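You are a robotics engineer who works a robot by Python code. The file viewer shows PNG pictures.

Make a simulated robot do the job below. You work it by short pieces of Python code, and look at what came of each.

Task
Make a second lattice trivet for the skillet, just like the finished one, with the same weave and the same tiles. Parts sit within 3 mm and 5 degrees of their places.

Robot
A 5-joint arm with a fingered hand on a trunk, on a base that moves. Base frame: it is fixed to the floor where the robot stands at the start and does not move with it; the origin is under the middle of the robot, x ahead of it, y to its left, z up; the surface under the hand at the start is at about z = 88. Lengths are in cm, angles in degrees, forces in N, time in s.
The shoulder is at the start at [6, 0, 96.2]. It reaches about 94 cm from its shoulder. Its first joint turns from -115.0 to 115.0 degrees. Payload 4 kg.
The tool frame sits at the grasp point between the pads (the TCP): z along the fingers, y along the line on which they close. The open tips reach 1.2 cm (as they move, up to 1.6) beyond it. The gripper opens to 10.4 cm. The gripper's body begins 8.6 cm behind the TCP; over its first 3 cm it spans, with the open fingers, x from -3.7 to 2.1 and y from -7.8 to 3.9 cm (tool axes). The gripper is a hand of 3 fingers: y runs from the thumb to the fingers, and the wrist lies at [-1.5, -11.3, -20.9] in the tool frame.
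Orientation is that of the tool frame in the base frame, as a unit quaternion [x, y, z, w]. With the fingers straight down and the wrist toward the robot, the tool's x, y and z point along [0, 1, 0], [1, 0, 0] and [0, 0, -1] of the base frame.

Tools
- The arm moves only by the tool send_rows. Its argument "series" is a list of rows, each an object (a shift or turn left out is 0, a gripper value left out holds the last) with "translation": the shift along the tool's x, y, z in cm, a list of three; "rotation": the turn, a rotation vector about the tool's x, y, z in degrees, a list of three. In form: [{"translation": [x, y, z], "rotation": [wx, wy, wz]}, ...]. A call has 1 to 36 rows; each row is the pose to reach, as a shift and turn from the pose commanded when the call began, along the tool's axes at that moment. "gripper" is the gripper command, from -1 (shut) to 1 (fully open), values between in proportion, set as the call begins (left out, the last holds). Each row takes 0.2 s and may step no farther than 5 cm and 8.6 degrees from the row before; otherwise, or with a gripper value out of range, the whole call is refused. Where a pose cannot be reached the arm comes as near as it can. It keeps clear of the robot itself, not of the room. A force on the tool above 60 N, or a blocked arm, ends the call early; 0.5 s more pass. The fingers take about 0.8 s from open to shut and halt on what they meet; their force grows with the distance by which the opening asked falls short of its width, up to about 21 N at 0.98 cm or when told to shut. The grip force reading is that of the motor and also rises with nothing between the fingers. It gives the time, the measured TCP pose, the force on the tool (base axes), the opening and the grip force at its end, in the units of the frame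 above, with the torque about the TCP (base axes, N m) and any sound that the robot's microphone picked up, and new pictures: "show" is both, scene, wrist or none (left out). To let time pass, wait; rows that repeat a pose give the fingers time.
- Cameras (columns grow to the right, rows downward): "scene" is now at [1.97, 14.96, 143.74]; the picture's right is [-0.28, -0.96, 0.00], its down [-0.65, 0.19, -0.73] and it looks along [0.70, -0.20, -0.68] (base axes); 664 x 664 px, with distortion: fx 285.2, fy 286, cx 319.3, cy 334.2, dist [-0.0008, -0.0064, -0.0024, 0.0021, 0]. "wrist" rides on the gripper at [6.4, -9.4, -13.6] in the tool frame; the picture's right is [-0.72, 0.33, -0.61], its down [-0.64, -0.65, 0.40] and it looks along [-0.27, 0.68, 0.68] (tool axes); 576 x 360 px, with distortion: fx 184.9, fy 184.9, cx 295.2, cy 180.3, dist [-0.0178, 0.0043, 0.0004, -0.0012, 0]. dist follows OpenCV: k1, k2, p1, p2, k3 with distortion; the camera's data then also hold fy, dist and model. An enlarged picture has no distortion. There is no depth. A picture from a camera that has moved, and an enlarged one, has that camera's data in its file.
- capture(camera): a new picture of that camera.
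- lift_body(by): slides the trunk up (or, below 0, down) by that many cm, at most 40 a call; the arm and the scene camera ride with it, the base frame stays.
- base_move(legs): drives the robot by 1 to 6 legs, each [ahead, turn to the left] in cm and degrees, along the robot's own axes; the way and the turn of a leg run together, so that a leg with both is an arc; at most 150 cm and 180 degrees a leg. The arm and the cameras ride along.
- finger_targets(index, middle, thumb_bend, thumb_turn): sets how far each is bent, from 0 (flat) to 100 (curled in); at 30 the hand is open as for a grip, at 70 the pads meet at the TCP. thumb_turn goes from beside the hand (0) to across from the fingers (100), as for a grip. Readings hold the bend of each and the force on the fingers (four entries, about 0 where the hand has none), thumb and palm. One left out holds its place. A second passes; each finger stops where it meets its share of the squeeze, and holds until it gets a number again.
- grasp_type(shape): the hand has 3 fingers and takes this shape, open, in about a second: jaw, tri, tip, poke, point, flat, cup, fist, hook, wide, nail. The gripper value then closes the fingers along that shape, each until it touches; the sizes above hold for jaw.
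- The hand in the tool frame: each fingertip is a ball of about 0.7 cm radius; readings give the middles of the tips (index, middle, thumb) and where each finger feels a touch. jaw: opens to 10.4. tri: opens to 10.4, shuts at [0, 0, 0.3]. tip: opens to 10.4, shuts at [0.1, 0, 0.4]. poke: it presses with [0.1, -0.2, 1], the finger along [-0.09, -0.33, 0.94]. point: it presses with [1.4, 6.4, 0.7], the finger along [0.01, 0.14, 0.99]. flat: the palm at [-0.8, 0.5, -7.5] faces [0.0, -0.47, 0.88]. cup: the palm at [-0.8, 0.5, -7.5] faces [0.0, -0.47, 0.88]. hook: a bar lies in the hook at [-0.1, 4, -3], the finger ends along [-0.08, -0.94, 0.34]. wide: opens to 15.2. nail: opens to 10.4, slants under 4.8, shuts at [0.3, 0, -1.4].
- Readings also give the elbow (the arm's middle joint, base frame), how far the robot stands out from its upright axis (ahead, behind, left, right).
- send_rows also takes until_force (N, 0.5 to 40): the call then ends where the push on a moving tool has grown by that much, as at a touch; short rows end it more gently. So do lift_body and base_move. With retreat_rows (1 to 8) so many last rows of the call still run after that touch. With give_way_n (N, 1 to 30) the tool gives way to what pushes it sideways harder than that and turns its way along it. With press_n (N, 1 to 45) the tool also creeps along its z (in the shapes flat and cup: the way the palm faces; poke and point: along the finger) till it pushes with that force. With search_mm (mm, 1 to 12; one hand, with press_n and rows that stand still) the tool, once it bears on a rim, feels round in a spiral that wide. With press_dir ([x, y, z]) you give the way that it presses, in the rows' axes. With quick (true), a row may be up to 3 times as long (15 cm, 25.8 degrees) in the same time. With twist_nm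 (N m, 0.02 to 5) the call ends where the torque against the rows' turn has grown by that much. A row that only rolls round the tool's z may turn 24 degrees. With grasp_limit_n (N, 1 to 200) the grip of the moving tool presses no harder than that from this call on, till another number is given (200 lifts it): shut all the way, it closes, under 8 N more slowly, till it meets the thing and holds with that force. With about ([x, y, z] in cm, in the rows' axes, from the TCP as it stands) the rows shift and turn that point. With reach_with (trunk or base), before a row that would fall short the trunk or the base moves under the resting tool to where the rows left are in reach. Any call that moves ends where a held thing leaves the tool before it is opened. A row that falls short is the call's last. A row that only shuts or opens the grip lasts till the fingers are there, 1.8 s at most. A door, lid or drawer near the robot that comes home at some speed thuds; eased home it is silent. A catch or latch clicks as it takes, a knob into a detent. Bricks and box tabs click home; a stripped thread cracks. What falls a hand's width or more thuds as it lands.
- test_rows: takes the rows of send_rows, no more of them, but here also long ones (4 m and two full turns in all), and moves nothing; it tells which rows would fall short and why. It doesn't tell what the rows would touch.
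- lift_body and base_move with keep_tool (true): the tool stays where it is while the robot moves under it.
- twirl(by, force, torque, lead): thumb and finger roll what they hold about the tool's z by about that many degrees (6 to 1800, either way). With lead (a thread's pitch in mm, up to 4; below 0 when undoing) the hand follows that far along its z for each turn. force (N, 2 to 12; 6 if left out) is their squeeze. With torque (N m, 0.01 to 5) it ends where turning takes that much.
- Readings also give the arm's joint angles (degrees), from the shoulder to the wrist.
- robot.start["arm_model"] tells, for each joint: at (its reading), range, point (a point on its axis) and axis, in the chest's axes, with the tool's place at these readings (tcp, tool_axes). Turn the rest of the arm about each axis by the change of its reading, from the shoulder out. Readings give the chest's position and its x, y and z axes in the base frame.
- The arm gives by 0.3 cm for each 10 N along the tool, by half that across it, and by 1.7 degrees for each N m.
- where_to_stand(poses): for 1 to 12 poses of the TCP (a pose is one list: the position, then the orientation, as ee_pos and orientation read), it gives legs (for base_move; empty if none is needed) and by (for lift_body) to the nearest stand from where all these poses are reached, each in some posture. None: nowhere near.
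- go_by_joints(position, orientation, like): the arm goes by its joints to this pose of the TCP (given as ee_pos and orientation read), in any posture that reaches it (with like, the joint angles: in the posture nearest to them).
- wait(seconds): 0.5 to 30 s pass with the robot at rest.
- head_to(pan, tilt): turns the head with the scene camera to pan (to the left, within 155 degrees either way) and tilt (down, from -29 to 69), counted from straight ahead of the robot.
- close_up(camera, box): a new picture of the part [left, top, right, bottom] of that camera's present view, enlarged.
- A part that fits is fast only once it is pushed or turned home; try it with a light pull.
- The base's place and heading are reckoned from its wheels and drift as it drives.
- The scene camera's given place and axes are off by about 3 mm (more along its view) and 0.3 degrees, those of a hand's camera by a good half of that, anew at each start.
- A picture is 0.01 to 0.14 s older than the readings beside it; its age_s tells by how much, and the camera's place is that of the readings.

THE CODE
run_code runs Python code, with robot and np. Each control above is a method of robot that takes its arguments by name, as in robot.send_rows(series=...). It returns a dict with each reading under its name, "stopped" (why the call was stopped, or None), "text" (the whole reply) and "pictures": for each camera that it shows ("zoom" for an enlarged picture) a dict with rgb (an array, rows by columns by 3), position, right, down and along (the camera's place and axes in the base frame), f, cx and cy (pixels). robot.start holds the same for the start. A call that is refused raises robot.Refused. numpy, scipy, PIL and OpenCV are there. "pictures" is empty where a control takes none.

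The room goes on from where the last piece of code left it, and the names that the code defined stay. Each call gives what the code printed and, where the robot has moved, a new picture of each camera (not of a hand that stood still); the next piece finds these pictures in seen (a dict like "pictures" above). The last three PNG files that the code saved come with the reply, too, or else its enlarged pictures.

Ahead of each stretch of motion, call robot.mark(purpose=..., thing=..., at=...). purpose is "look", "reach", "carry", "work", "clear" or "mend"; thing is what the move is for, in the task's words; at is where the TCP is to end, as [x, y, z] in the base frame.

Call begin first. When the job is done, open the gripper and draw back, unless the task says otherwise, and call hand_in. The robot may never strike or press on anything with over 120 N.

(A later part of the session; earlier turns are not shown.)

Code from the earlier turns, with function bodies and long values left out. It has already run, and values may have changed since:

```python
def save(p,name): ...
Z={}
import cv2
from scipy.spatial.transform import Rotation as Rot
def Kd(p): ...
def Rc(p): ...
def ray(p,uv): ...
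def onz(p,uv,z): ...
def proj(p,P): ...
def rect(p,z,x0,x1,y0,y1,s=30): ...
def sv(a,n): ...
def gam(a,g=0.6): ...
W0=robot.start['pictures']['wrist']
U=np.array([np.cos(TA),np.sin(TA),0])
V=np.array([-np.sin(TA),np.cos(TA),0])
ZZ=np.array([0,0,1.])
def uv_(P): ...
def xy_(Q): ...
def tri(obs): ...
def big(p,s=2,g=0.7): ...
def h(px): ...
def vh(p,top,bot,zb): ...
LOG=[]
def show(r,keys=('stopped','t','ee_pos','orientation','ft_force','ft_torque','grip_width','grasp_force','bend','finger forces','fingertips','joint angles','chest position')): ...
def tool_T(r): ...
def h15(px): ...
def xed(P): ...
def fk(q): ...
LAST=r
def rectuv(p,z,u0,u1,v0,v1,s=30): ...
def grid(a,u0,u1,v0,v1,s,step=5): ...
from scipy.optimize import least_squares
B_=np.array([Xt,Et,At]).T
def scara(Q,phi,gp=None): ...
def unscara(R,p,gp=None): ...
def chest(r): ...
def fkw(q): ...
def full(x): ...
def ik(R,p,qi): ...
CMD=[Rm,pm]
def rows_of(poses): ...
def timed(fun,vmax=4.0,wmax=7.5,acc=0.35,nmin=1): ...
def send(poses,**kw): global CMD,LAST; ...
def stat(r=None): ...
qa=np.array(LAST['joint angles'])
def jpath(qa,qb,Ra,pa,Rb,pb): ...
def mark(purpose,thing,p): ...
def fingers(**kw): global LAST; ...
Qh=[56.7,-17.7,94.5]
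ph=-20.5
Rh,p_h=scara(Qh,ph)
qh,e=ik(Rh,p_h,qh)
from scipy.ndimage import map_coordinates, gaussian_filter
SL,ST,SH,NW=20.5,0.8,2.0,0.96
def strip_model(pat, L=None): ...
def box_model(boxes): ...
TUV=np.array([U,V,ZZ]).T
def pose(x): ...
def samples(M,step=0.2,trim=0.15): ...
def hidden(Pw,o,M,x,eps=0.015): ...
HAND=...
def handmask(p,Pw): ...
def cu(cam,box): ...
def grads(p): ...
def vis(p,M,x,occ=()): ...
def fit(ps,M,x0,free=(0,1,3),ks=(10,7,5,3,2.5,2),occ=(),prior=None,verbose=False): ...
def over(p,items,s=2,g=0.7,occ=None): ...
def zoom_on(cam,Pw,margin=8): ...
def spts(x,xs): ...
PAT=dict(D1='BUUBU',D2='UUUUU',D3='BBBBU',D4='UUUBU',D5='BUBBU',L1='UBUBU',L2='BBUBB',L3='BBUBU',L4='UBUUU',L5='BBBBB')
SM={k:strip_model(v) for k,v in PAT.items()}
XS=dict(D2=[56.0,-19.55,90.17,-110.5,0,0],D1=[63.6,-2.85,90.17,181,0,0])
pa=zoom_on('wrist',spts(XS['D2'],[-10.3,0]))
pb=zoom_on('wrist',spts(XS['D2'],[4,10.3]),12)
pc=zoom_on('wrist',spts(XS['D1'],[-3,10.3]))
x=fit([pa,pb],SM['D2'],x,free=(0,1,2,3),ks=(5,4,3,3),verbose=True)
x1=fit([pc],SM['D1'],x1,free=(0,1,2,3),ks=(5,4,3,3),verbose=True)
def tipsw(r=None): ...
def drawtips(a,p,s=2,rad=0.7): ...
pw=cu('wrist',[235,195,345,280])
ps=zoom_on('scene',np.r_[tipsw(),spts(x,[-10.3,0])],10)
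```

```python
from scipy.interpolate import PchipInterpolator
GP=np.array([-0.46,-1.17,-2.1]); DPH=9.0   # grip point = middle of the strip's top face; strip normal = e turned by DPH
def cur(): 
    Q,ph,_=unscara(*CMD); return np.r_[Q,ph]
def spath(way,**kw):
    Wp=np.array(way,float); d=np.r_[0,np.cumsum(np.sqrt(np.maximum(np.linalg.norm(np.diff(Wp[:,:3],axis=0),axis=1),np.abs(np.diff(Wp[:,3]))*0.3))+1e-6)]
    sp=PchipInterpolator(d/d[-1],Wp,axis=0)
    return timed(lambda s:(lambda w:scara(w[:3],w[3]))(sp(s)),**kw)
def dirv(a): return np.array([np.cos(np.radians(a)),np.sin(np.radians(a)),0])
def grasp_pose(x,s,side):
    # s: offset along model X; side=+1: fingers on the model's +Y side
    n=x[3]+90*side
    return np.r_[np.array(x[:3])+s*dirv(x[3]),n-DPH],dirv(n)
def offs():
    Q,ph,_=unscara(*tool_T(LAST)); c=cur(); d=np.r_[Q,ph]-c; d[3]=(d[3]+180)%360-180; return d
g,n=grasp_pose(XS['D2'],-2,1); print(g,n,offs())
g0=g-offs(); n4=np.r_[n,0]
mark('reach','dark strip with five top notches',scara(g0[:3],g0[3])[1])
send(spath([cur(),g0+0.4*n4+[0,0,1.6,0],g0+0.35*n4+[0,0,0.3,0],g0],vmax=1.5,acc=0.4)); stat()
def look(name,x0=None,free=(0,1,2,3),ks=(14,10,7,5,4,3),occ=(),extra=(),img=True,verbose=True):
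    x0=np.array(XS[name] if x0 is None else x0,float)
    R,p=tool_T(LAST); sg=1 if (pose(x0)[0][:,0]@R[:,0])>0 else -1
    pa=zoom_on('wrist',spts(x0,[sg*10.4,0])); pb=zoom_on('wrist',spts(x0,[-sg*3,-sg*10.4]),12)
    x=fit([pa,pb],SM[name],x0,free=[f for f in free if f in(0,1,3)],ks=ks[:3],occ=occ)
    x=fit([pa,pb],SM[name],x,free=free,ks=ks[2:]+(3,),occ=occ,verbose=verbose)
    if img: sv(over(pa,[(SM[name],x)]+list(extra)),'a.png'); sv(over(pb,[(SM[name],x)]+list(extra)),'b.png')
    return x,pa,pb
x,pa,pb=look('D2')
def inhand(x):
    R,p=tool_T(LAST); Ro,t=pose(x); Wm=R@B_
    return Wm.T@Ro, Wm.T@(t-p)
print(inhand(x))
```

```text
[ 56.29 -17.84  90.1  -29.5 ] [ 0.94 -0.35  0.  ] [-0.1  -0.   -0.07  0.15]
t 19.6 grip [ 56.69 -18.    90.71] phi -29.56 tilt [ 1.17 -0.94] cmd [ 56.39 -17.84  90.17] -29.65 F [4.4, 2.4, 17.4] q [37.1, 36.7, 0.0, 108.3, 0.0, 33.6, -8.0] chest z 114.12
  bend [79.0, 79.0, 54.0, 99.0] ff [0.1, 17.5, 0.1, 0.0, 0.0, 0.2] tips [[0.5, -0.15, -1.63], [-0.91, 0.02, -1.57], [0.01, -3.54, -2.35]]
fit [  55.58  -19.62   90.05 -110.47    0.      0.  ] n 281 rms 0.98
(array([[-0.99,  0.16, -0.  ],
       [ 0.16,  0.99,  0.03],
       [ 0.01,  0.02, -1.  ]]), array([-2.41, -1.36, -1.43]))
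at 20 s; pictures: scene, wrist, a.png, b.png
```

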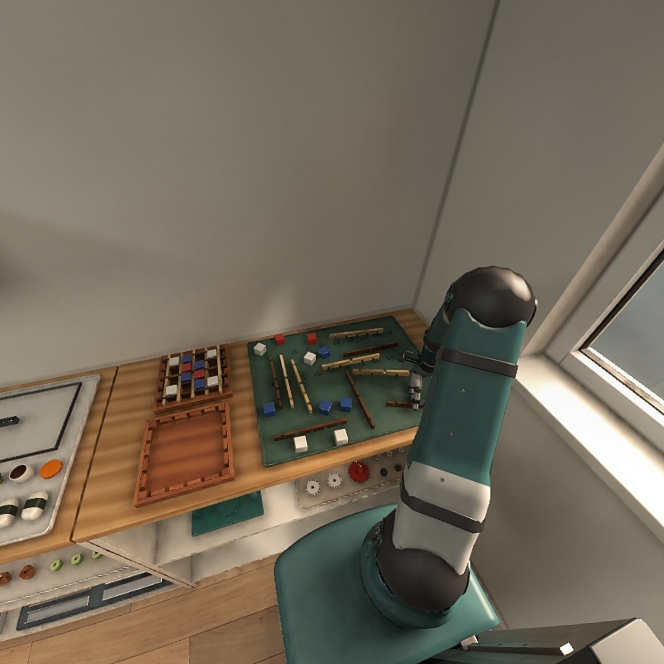

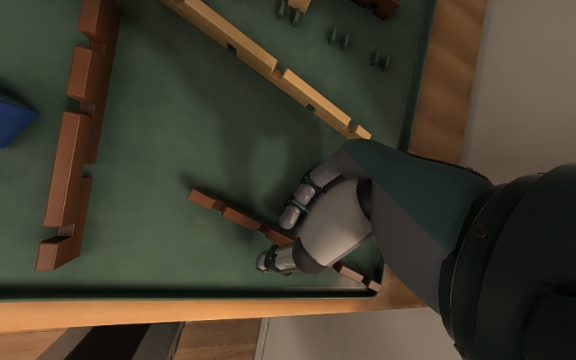

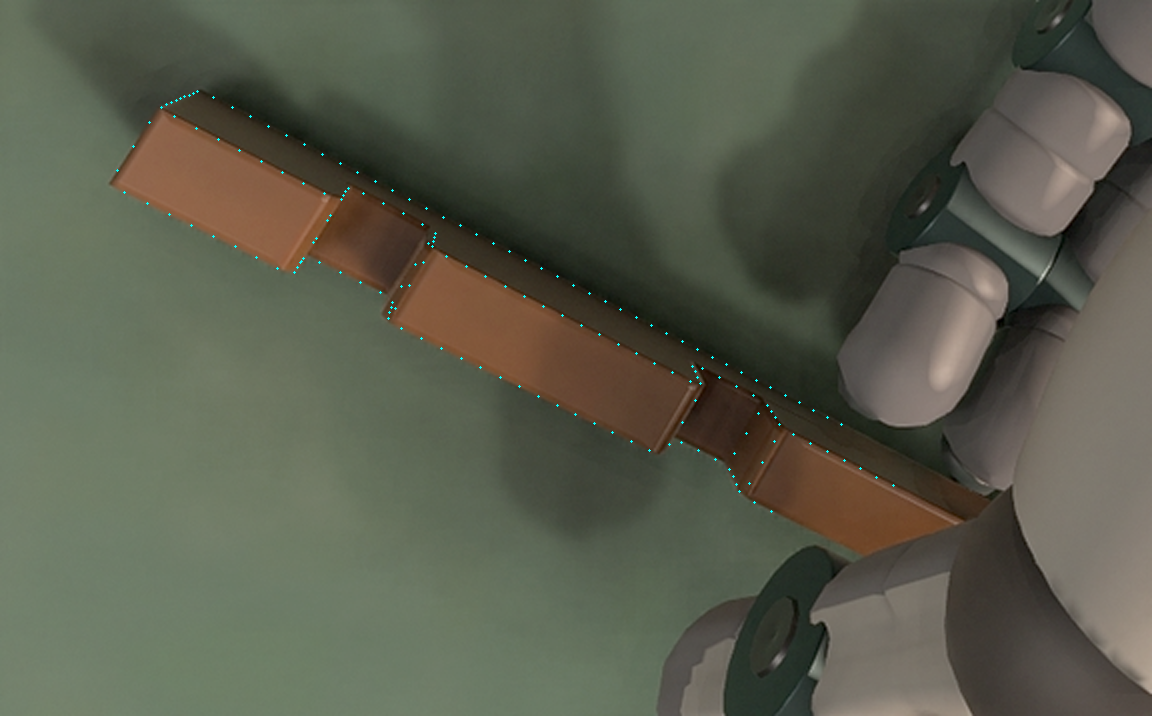

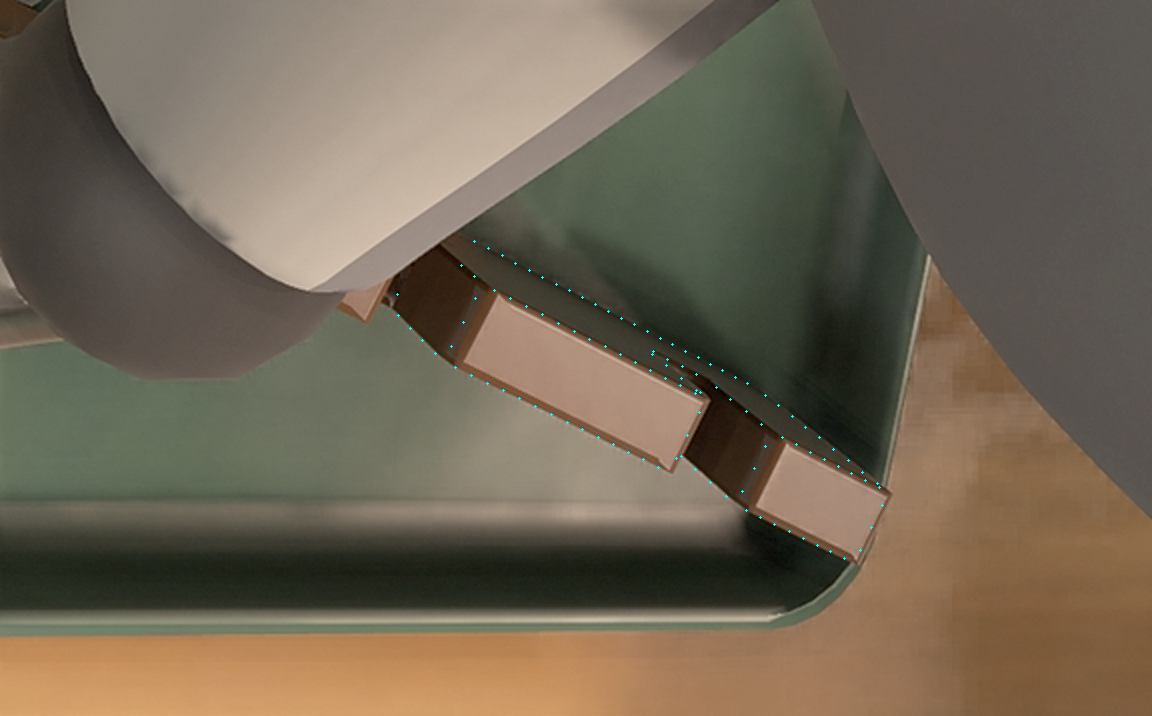

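```python
print(LAST['text']); RC=LAST
mark('mend','dark strip with five top notches',scara(g0[:3]+[0,0,1.0],g0[3])[1])
send([scara(g0[:3]+[0,0,0.5],g0[3]),scara(g0[:3]+[0,0,1.0],g0[3])]); stat()
ps=zoom_on('scene',np.r_[tipsw(),tipsw()+[3,0,3]],10)
sv(drawtips(big(ps,2,0.6),ps),'a.png')
```

```text
t: 19.6
ee_pos: [51.12, -32.87, 88.64]
orientation: [0.88, 0.365, -0.119, -0.281]
ft_force: [4.4, 2.4, 17.4]
ft_torque: [-0.66, -0.36, 0.21]
grip_width: 2.06
grasp_force: 8.3
shape: fingers
bend: [79.0, 79.0, 54.0, 99.0]
finger forces: [0.1, 17.5, 0.1, 0.0, 0.0, 0.2]
fingertips: [[0.5, -1.1, -1.21], [-0.91, -0.93, -1.27], [0.01, -4.24, 0.25]]
touch: [-, [-1.23, 3.66, -2.21], -]
joint angles: [37.1, 36.7, 0.0, 108.3, 0.0, 33.6, -8.0]
elbow: [38.0, -17.5, 139.1]
joints allow a turn about the tool's z of: [0.0, 0.0]
trunk travel left (down, up): [-65.4, 33.6]
robot x, y, heading: [18.04, 2.53, -15.5]
stands out: [49.3, 28.6, 32.6, 33.9]
chest position: [18.27, 2.9, 114.12]
chest axes: [[0.963, -0.2694, 0.0006], [0.2694, 0.963, -0.001], [-0.0003, 0.0011, 1.0]]
head pan, tilt: [-16.2, 42.9]
t 20.5 grip [ 56.44 -17.96  91.21] phi -29.71 tilt [ 0.2  -0.18] cmd [ 56.39 -17.84  91.17] -29.65 F [1.1, -0.5, 4.6] q [37.3, 36.2, 0.0, 108.1, 0.0, 35.4, -7.9] chest z 114.04
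  bend [79.0, 76.0, 54.0, 99.0] ff [0.0, 3.6, 0.0, 0.1, 0.0, 0.2] tips [[0.5, -0.15, -1.63], [-0.99, 0.17, -1.0], [0.04, -3.62, -2.38]]
at 20 s; pictures: scene, wrist, a.png
```

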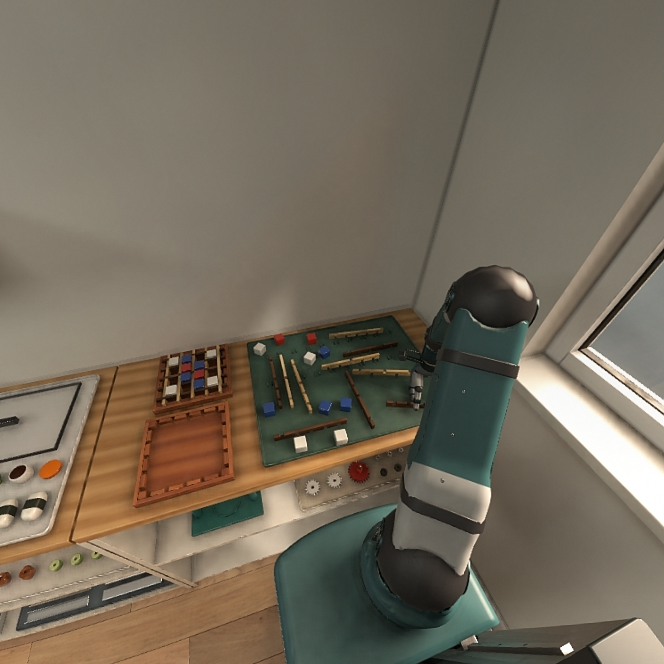

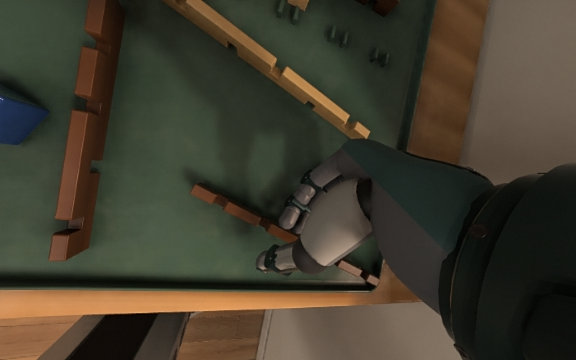

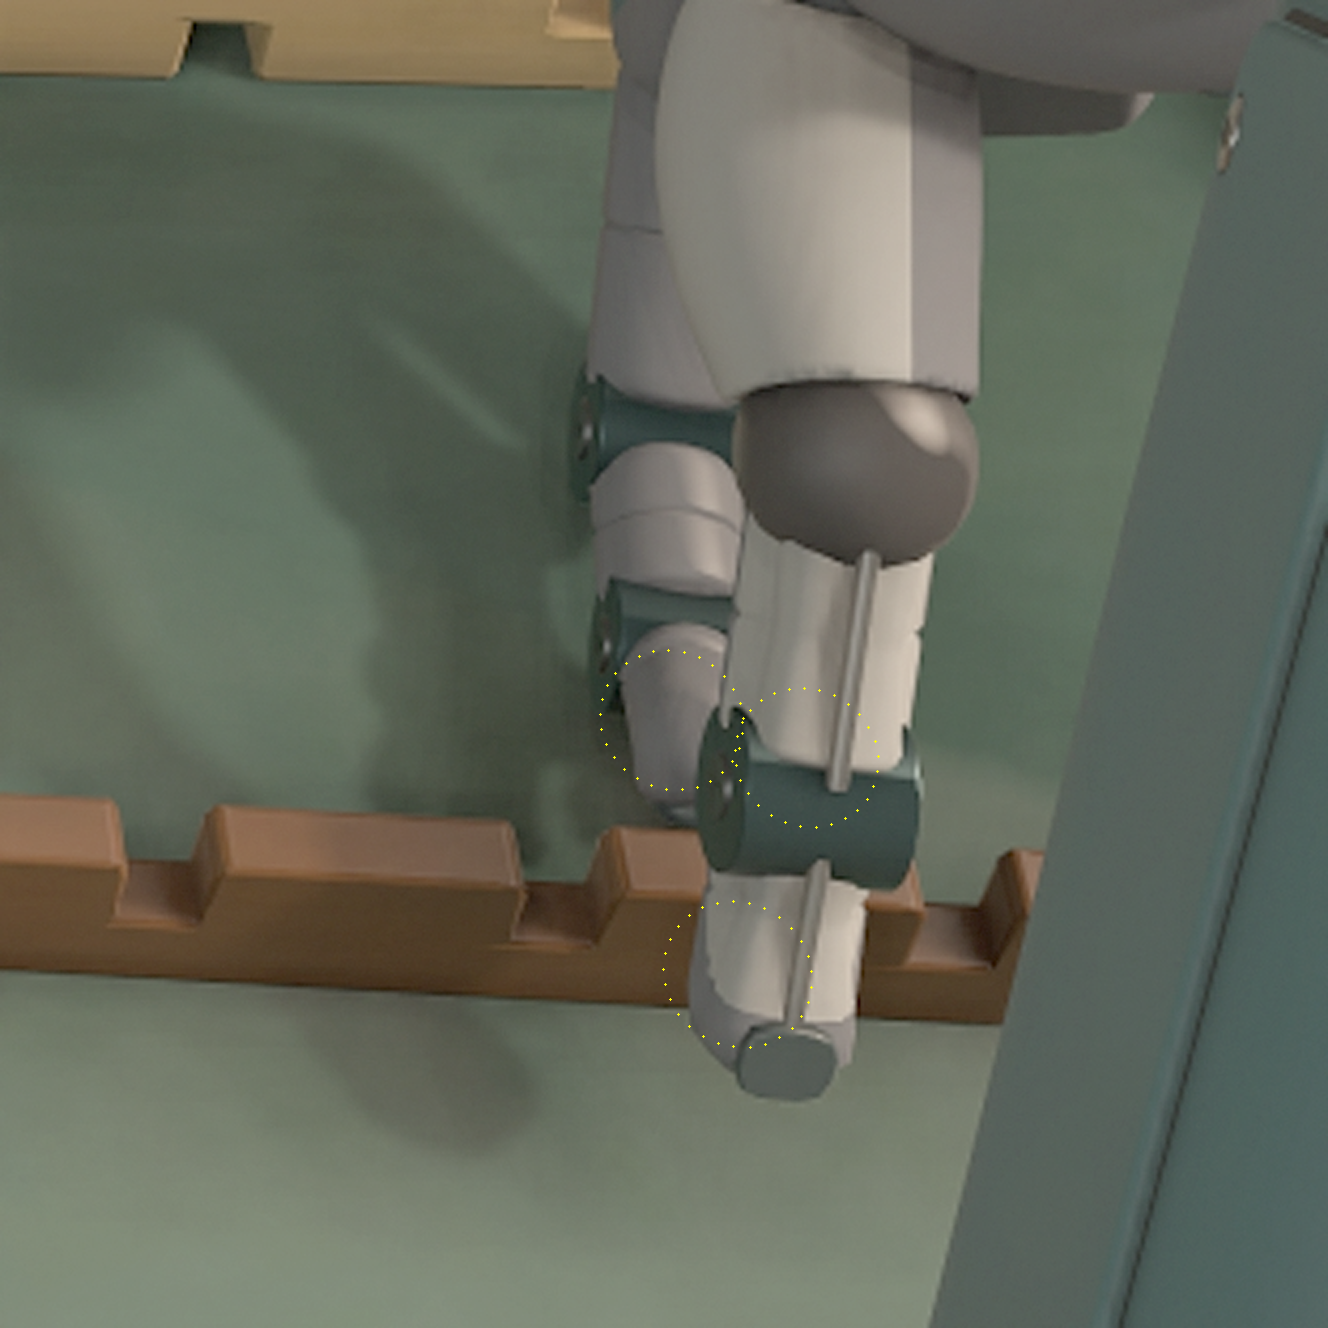

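```python
r=fingers(middle=100); stat(); print([l for l in r['text'].split('\n') if l.startswith('touch')])
ps=zoom_on('scene',np.r_[tipsw(),tipsw()+[3,0,3]],10)
sv(drawtips(big(ps,2,0.6),ps),'a.png')
pw=cu('wrist',[235,160,375,280]); sv(drawtips(big(pw,2,0.6),pw),'b.png')
```

```text
t 21.8 grip [ 56.35 -17.78  90.88] phi -29.80 tilt [ 0.02 -0.  ] cmd [ 56.39 -17.84  91.17] -29.65 F [-0.09, -0.07, 0.37] q [37.3, 36.5, 0.0, 108.0, 0.0, 35.6, -8.0] chest z 114.05
  bend [79.0, 90.0, 48.0, 100.0] ff [0.0, 0.1, 0.0, 0.1, 0.0, 0.0] tips [[0.5, -0.15, -1.63], [-1.05, 0.58, -4.13], [-0.03, -3.47, -2.23]]
[]
at 22 s; pictures: scene, wrist, a.png, b.png
```

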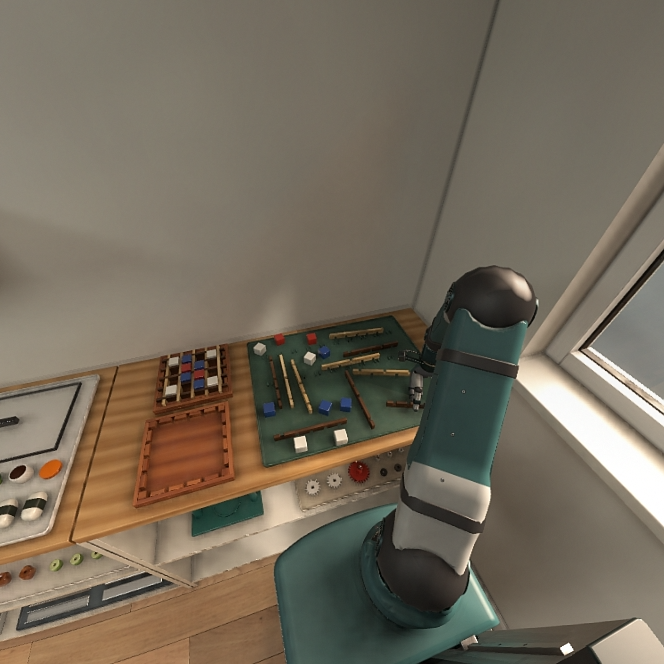

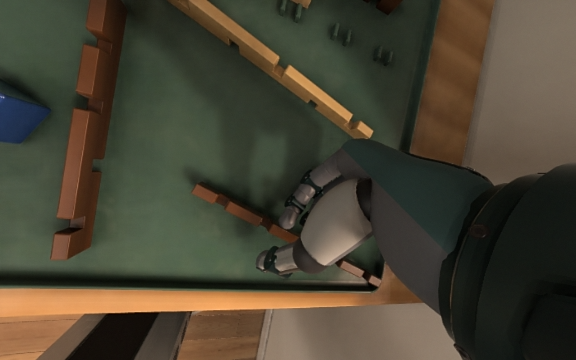

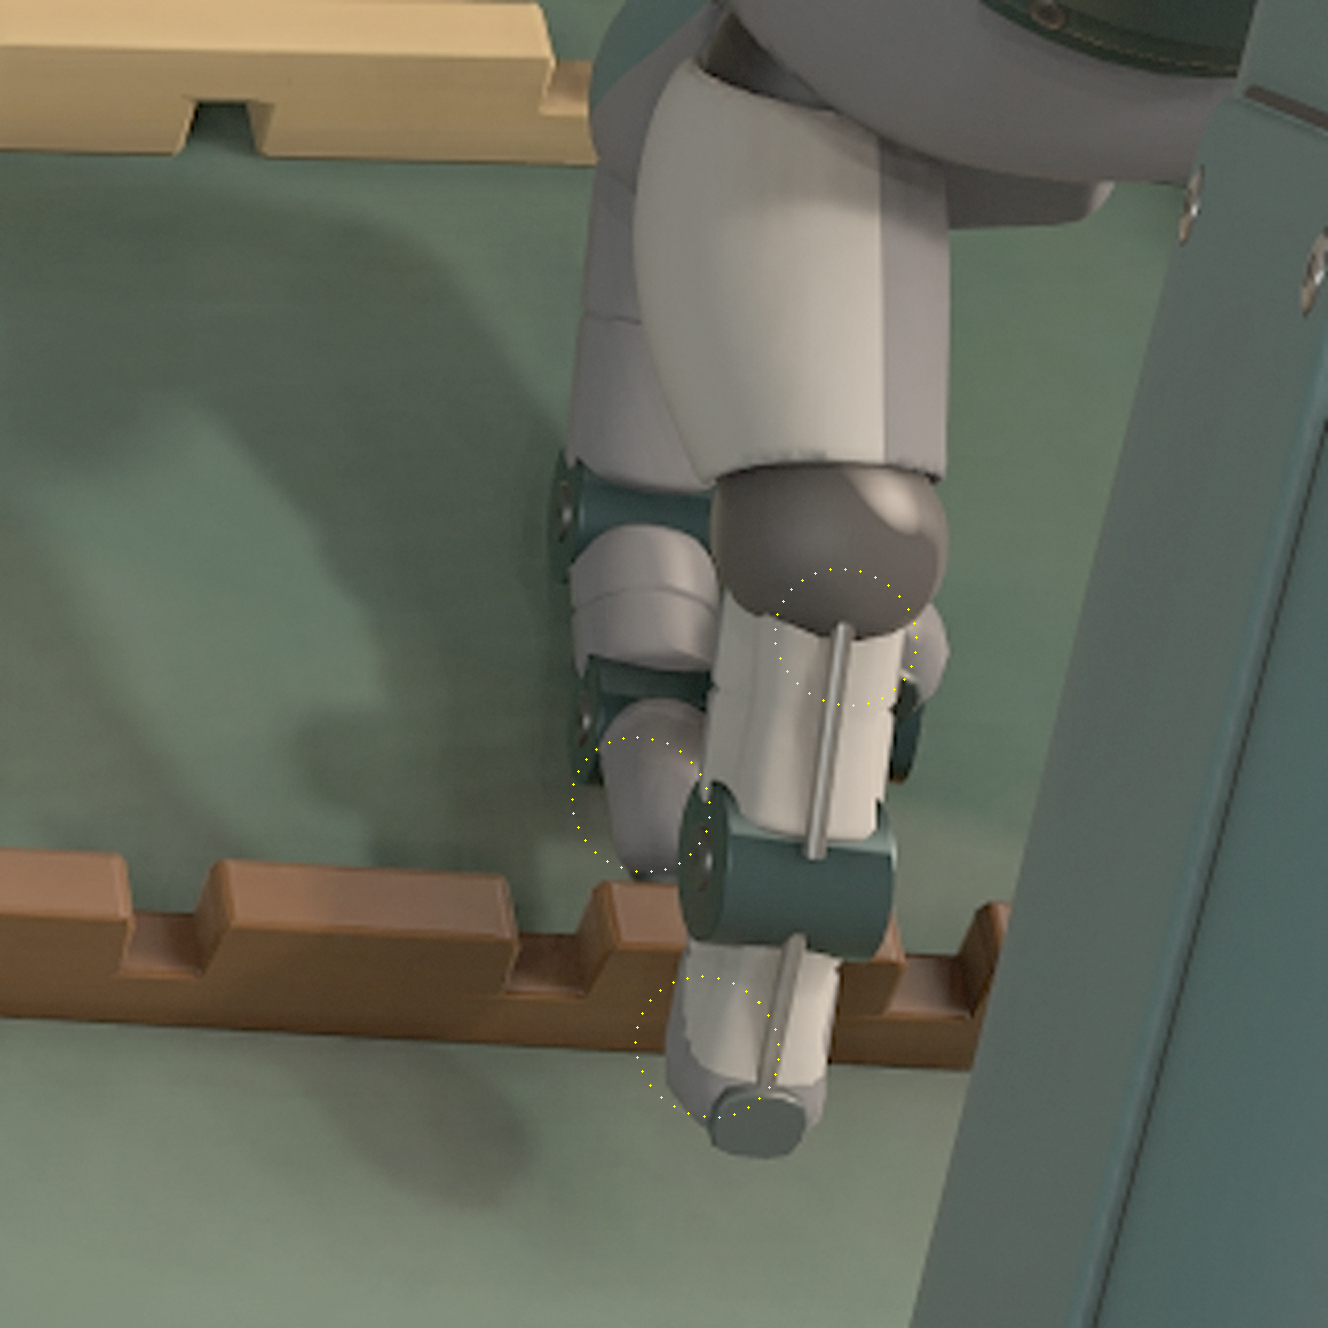

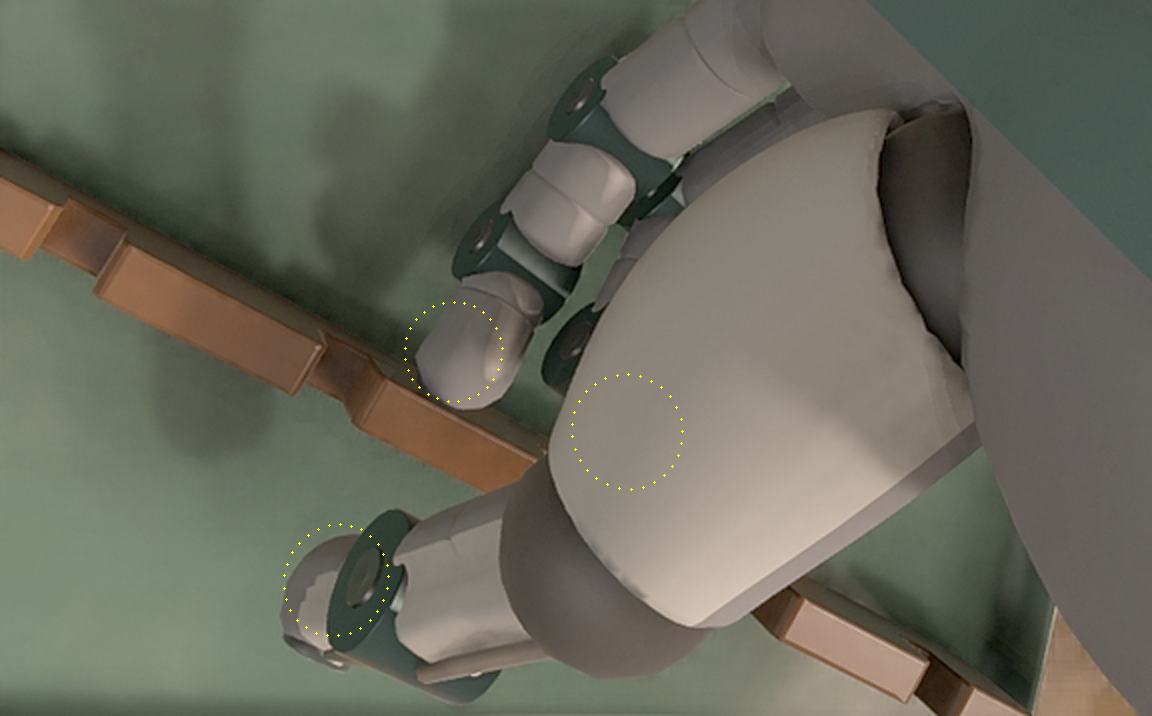

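```python
r=fingers(middle=100,thumb_bend=47); stat()
CAMt=None
def camT(p): return Rc(p).T,np.array(p['position'],float)
Rs,ps_=tool_T(robot.start); Rk,pk=camT(W0); CAM=(Rs.T@Rk,Rs.T@(pk-ps_)); print(CAM)
def now(p=None):
    p=p or robot.capture(camera='wrist')['pictures']['wrist']; Rk,pk=camT(p); R=Rk@CAM[0].T
    return R,pk-R@CAM[1]
for i in range(3): print(unscara(*now()))
x,pa,pb=look('D2',img=False)
```

```text
t 23.1 grip [ 56.35 -17.78  90.88] phi -29.80 tilt [ 0.02 -0.  ] cmd [ 56.39 -17.84  91.17] -29.65 F [-0.01, -0.04, -0.09] q [37.3, 36.5, 0.0, 108.0, 0.0, 35.6, -8.0] chest z 114.05
  bend [79.0, 97.0, 52.0, 100.0] ff [0.1, 0.0, 0.0, 0.0, 0.0, 0.0] tips [[0.5, -0.15, -1.63], [-1.0, 2.35, -4.88], [0.06, -3.17, -2.1]]
(array([[-0.72, -0.64, -0.27],
       [ 0.33, -0.65,  0.68],
       [-0.61,  0.4 ,  0.68]]), array([  6.29,  -9.36, -13.54]))
(array([ 56.42, -17.91,  91.14]), np.float64(-29.627771693541643), array([-0.13,  0.02]))
(array([ 56.42, -17.91,  91.14]), np.float64(-29.627771693541643), array([-0.13,  0.02]))
(array([ 56.42, -17.91,  91.14]), np.float64(-29.627771693541643), array([-0.13,  0.02]))
fit [  55.56  -19.71   90.26 -110.5     0.      0.  ] n 267 rms 0.98
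at 23 s; pictures: scene, wrist, 080_zoom.png, 082_zoom.png
```

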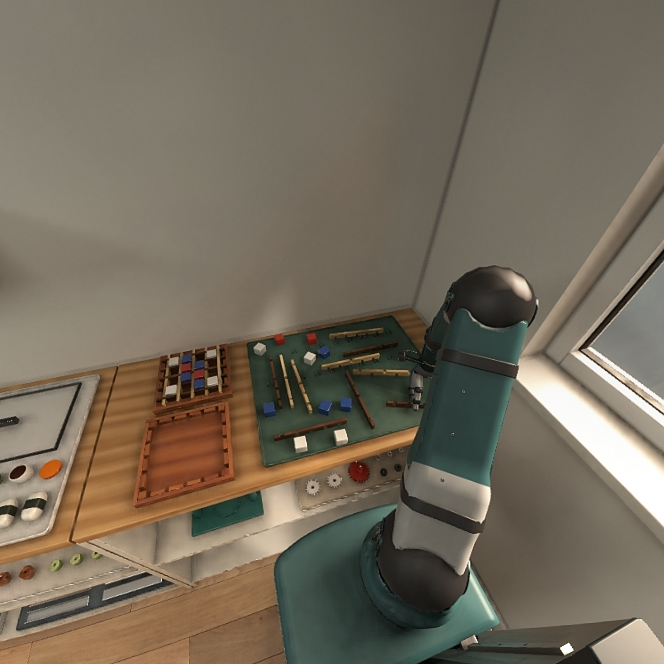

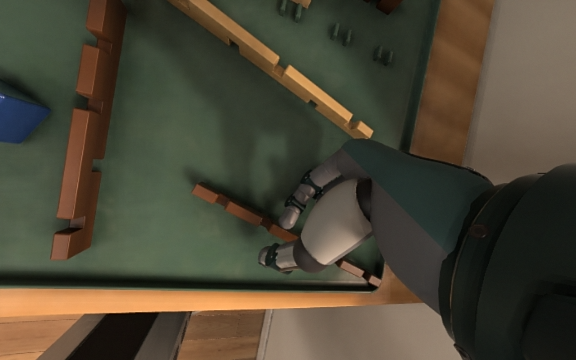

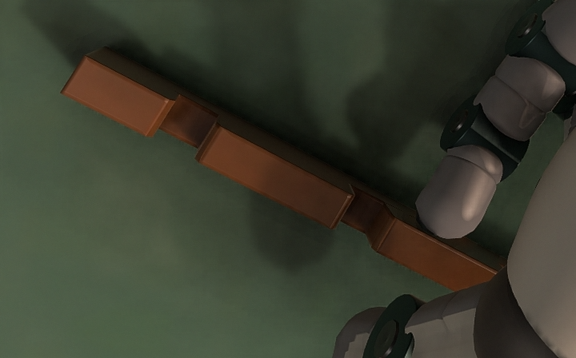

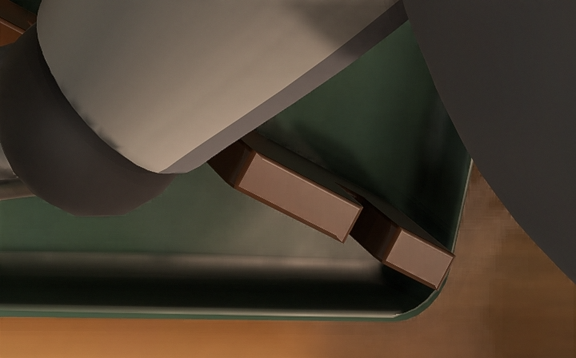

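```python
pairs=[(robot.start,W0),(RC,None)]
Rl=[Rs.T@Rk, tool_T(LAST)[0].T@camT(robot.capture(camera='wrist')['pictures']['wrist'])[0], tool_T(LOG[-1])[0].T@camT(Z['h2'])[0]]
Rl.append(Rc(dict(right=[-0.72,0.33,-0.61],down=[-0.64,-0.65,0.40],along=[-0.27,0.68,0.68])).T)
Rm_=Rot.from_matrix(np.array(Rl[:3])).mean(); print([np.degrees((Rot.from_matrix(a)*Rm_.inv()).as_rotvec()) for a in Rl])
CAM=(Rm_.as_matrix(),np.array([6.4,-9.4,-13.6]))
def tie(p):
    R,t=CMD; Rk=R@CAM[0]; p['raw']=(camT(p)); p['right'],p['down'],p['along']=Rk.T; p['position']=t+R@CAM[1]; p['cam']='wrist'; return p
def cu(cam,box):
    p=robot.close_up(camera=cam,box=[int(round(b)) for b in box])['pictures']['zoom']; p['cam']=cam
    return tie(p) if cam=='wrist' else p
def camnow(cam):
    if cam=='wrist': return tie(dict(W0))
    return robot.capture(camera=cam)['pictures'][cam]
def zoom_on(cam,Pw,margin=8):
    q=camnow(cam); uv=proj(q,Pw); H,Wd=q['rgb'].shape[:2]
    lo=np.clip(uv.min(0)-margin,0,[Wd-20,H-20]); hi=np.clip(uv.max(0)+margin,20,[Wd,H])
    return cu(cam,[lo[0],lo[1],hi[0],hi[1]])
def tipsw(r=None):
    r=r or LAST; R,p=CMD; return np.array(r['fingertips'])@R.T+p
def inhand(x):
    R,p=CMD; Ro,t=pose(x); Wm=R@B_
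    return Wm.T@Ro, Wm.T@(t-p)
x,pa,pb=look('D2',img=False); print(inhand(x))
pw=cu('wrist',[240,195,330,280]); sv(drawtips(over(pw,[(SM['D2'],x)],g=0.6),pw),'a.png')
```

```text
[array([-0.01,  0.07,  0.04]), array([ 0.13, -0.08, -0.07]), array([-0.12,  0.01,  0.03]), array([ 0.17,  0.03, -0.11])]
fit [  55.59  -19.55   90.35 -110.43    0.      0.  ] n 268 rms 1.00
(array([[-0.99,  0.16,  0.  ],
       [ 0.16,  0.99,  0.  ],
       [-0.  , -0.  , -1.  ]]), array([-2.35, -1.02, -1.28]))
at 23 s; pictures: a.png
```

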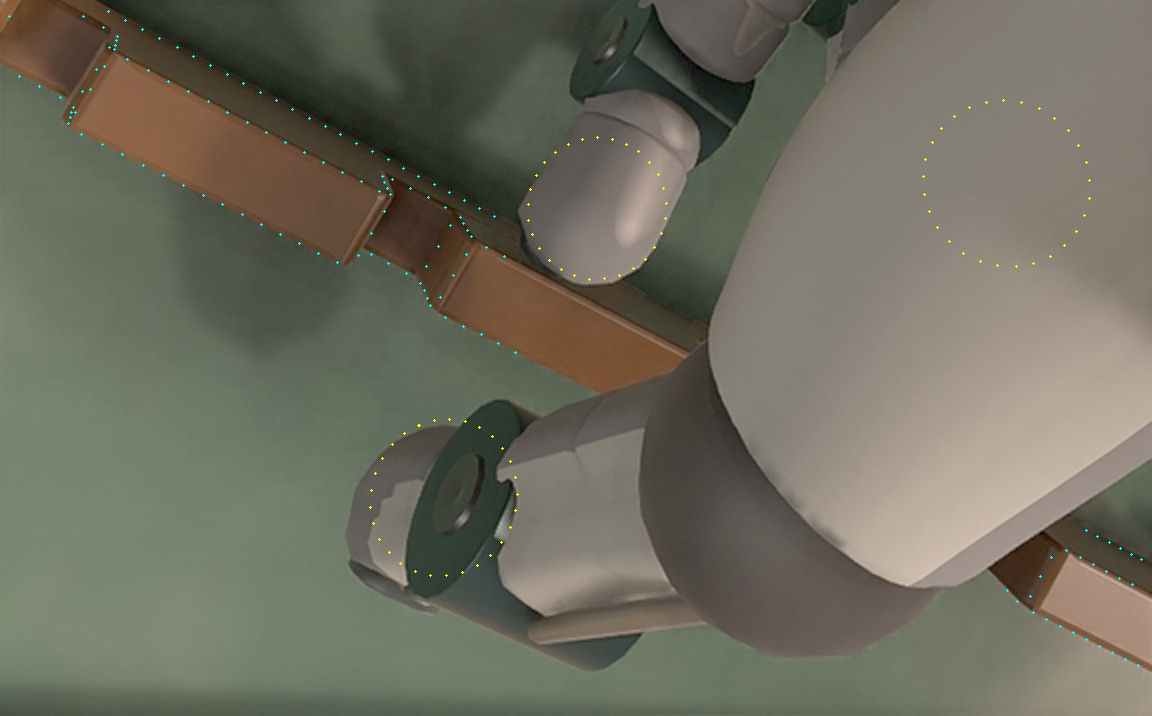

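```python
GP=np.array([0.27,-1.28,-2.1]); DPH=11.0
XS['D2']=x
g,n=grasp_pose(x,-1.25,1); n4=np.r_[n,0]; print(cur(),g)
mark('reach','dark strip with five top notches',scara(g[:3],g[3])[1])
send(spath([cur(),g+0.2*n4+[0,0,0.4,0],g-[0,0,0.1,0]],vmax=0.5,acc=0.3),until_force=3); stat()
x,pa,pb=look('D2',img=False); print(inhand(x))
pw=cu('wrist',[240,195,330,280]); sv(drawtips(over(pw,[(SM['D2'],x)],g=0.6),pw),'a.png')
```

```text
[ 56.66 -17.15  91.17 -29.65] [ 56.03 -18.38  90.35 -31.43]
t 25.0 grip [ 55.95 -18.45  90.36] phi -31.08 tilt [-0.21  0.05] cmd [ 56.03 -18.38  90.25] -31.43 F [0.0, 0.5, 1.3] q [39.2, 37.8, 0.0, 107.2, 0.0, 35.1, -8.3] chest z 114.06
  bend [79.0, 100.0, 52.0, 100.0] ff [0.6, 0.0, 0.1, 0.0, 0.0, 0.0] tips [[0.5, -0.15, -1.63], [-0.94, 3.02, -5.07], [0.06, -3.17, -2.1]]
fit [  55.46  -19.43   90.26 -110.09    0.      0.  ] n 268 rms 0.94
(array([[-0.98,  0.2 ,  0.  ],
       [ 0.2 ,  0.98,  0.  ],
       [-0.  ,  0.  , -1.  ]]), array([-0.91, -1.22, -2.11]))
at 25 s; pictures: scene, wrist, a.png
```

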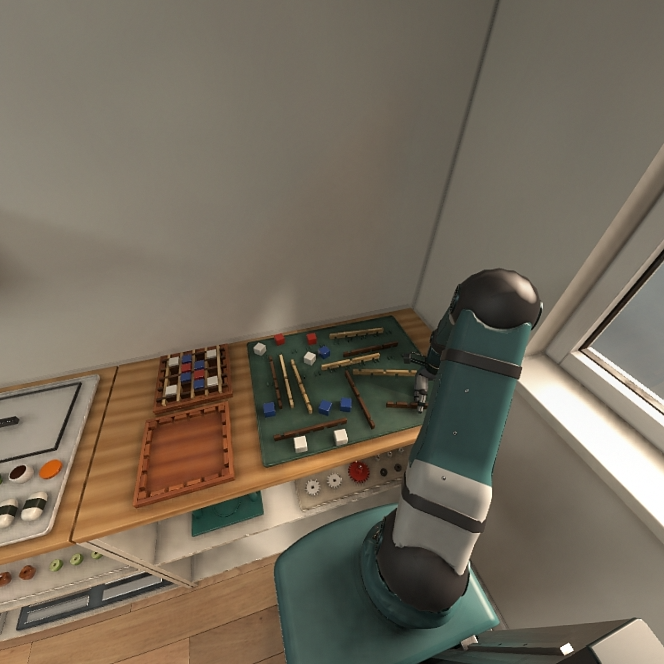

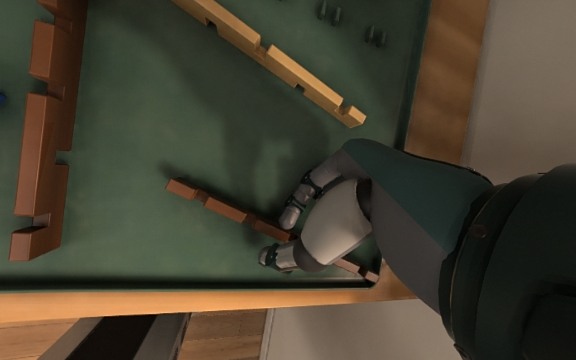

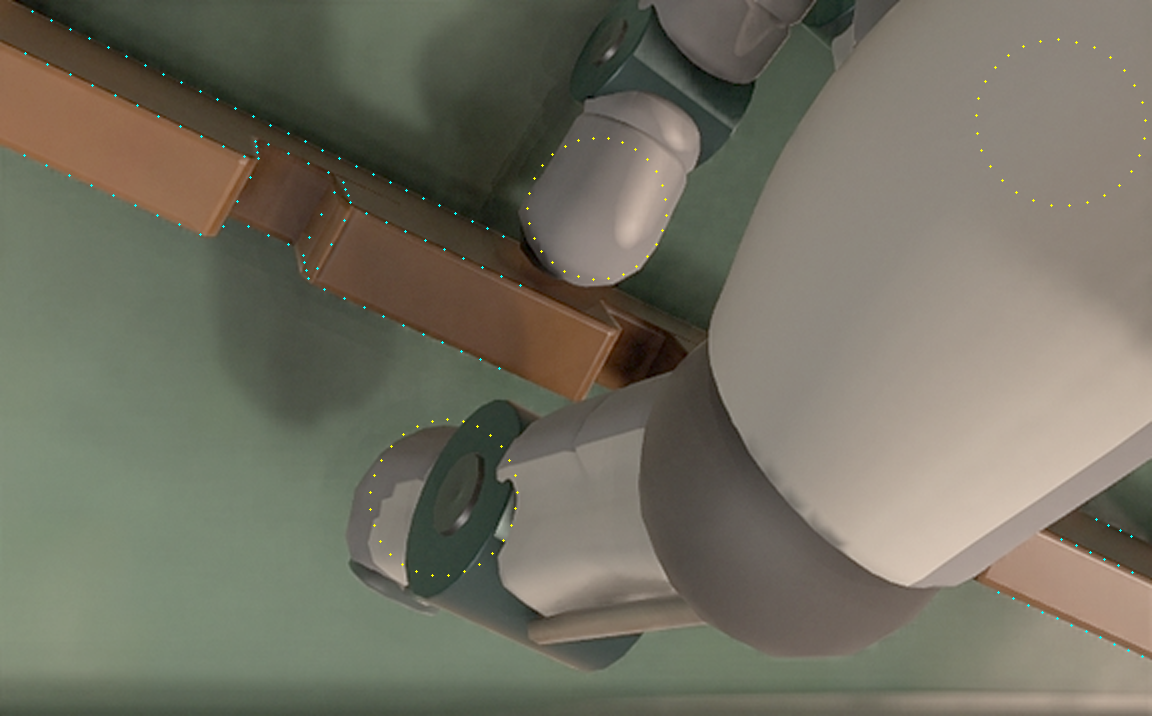

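```python
import re,ast
def touch(r=None):
    r=r or LAST; t=r.get('touch')
    if not t: return None
    return [None if not isinstance(a,(list,tuple)) else xed(a).round(2).tolist() for a in t]
print(LAST.get('touch'),touch())
r=fingers(thumb_bend=57); stat(); print(touch(), r['grasp_force'])
x,pa,pb=look('D2',free=(0,1,2,3,4,5),img=True); print(inhand(x))
pw=cu('wrist',[240,195,330,280]); sv(drawtips(over(pw,[(SM['D2'],x)],g=0.6),pw),'c.png')
```

```text
[[0.65, 1.06, -0.94], None, None] [[0.65, 1.41, -0.11], None, None]
t 26.3 grip [ 55.92 -18.46  90.37] phi -31.14 tilt [-0.03  0.  ] cmd [ 56.03 -18.38  90.25] -31.43 F [0.43, -0.06, 1.75] q [39.2, 37.7, 0.0, 107.4, 0.0, 35.0, -8.3] chest z 114.05
  bend [79.0, 100.0, 58.0, 100.0] ff [5.6, 0.1, 0.0, 0.0, 3.6, 0.0] tips [[0.36, -0.06, -1.58], [-0.94, 3.02, -5.07], [-0.05, -2.35, -1.18]]
[[0.47, -0.86, -1.41], None, [-0.03, -1.42, -2.0]] 5.0
fit [  55.71  -19.54   90.46 -110.6     0.86   -1.13] n 262 rms 0.82
(array([[-0.98,  0.19, -0.01],
       [ 0.19,  0.98,  0.02],
       [ 0.01,  0.02, -1.  ]]), array([-0.88, -0.95, -2.31]))
at 26 s; pictures: scene, wrist, a.png, b.png, c.png
```

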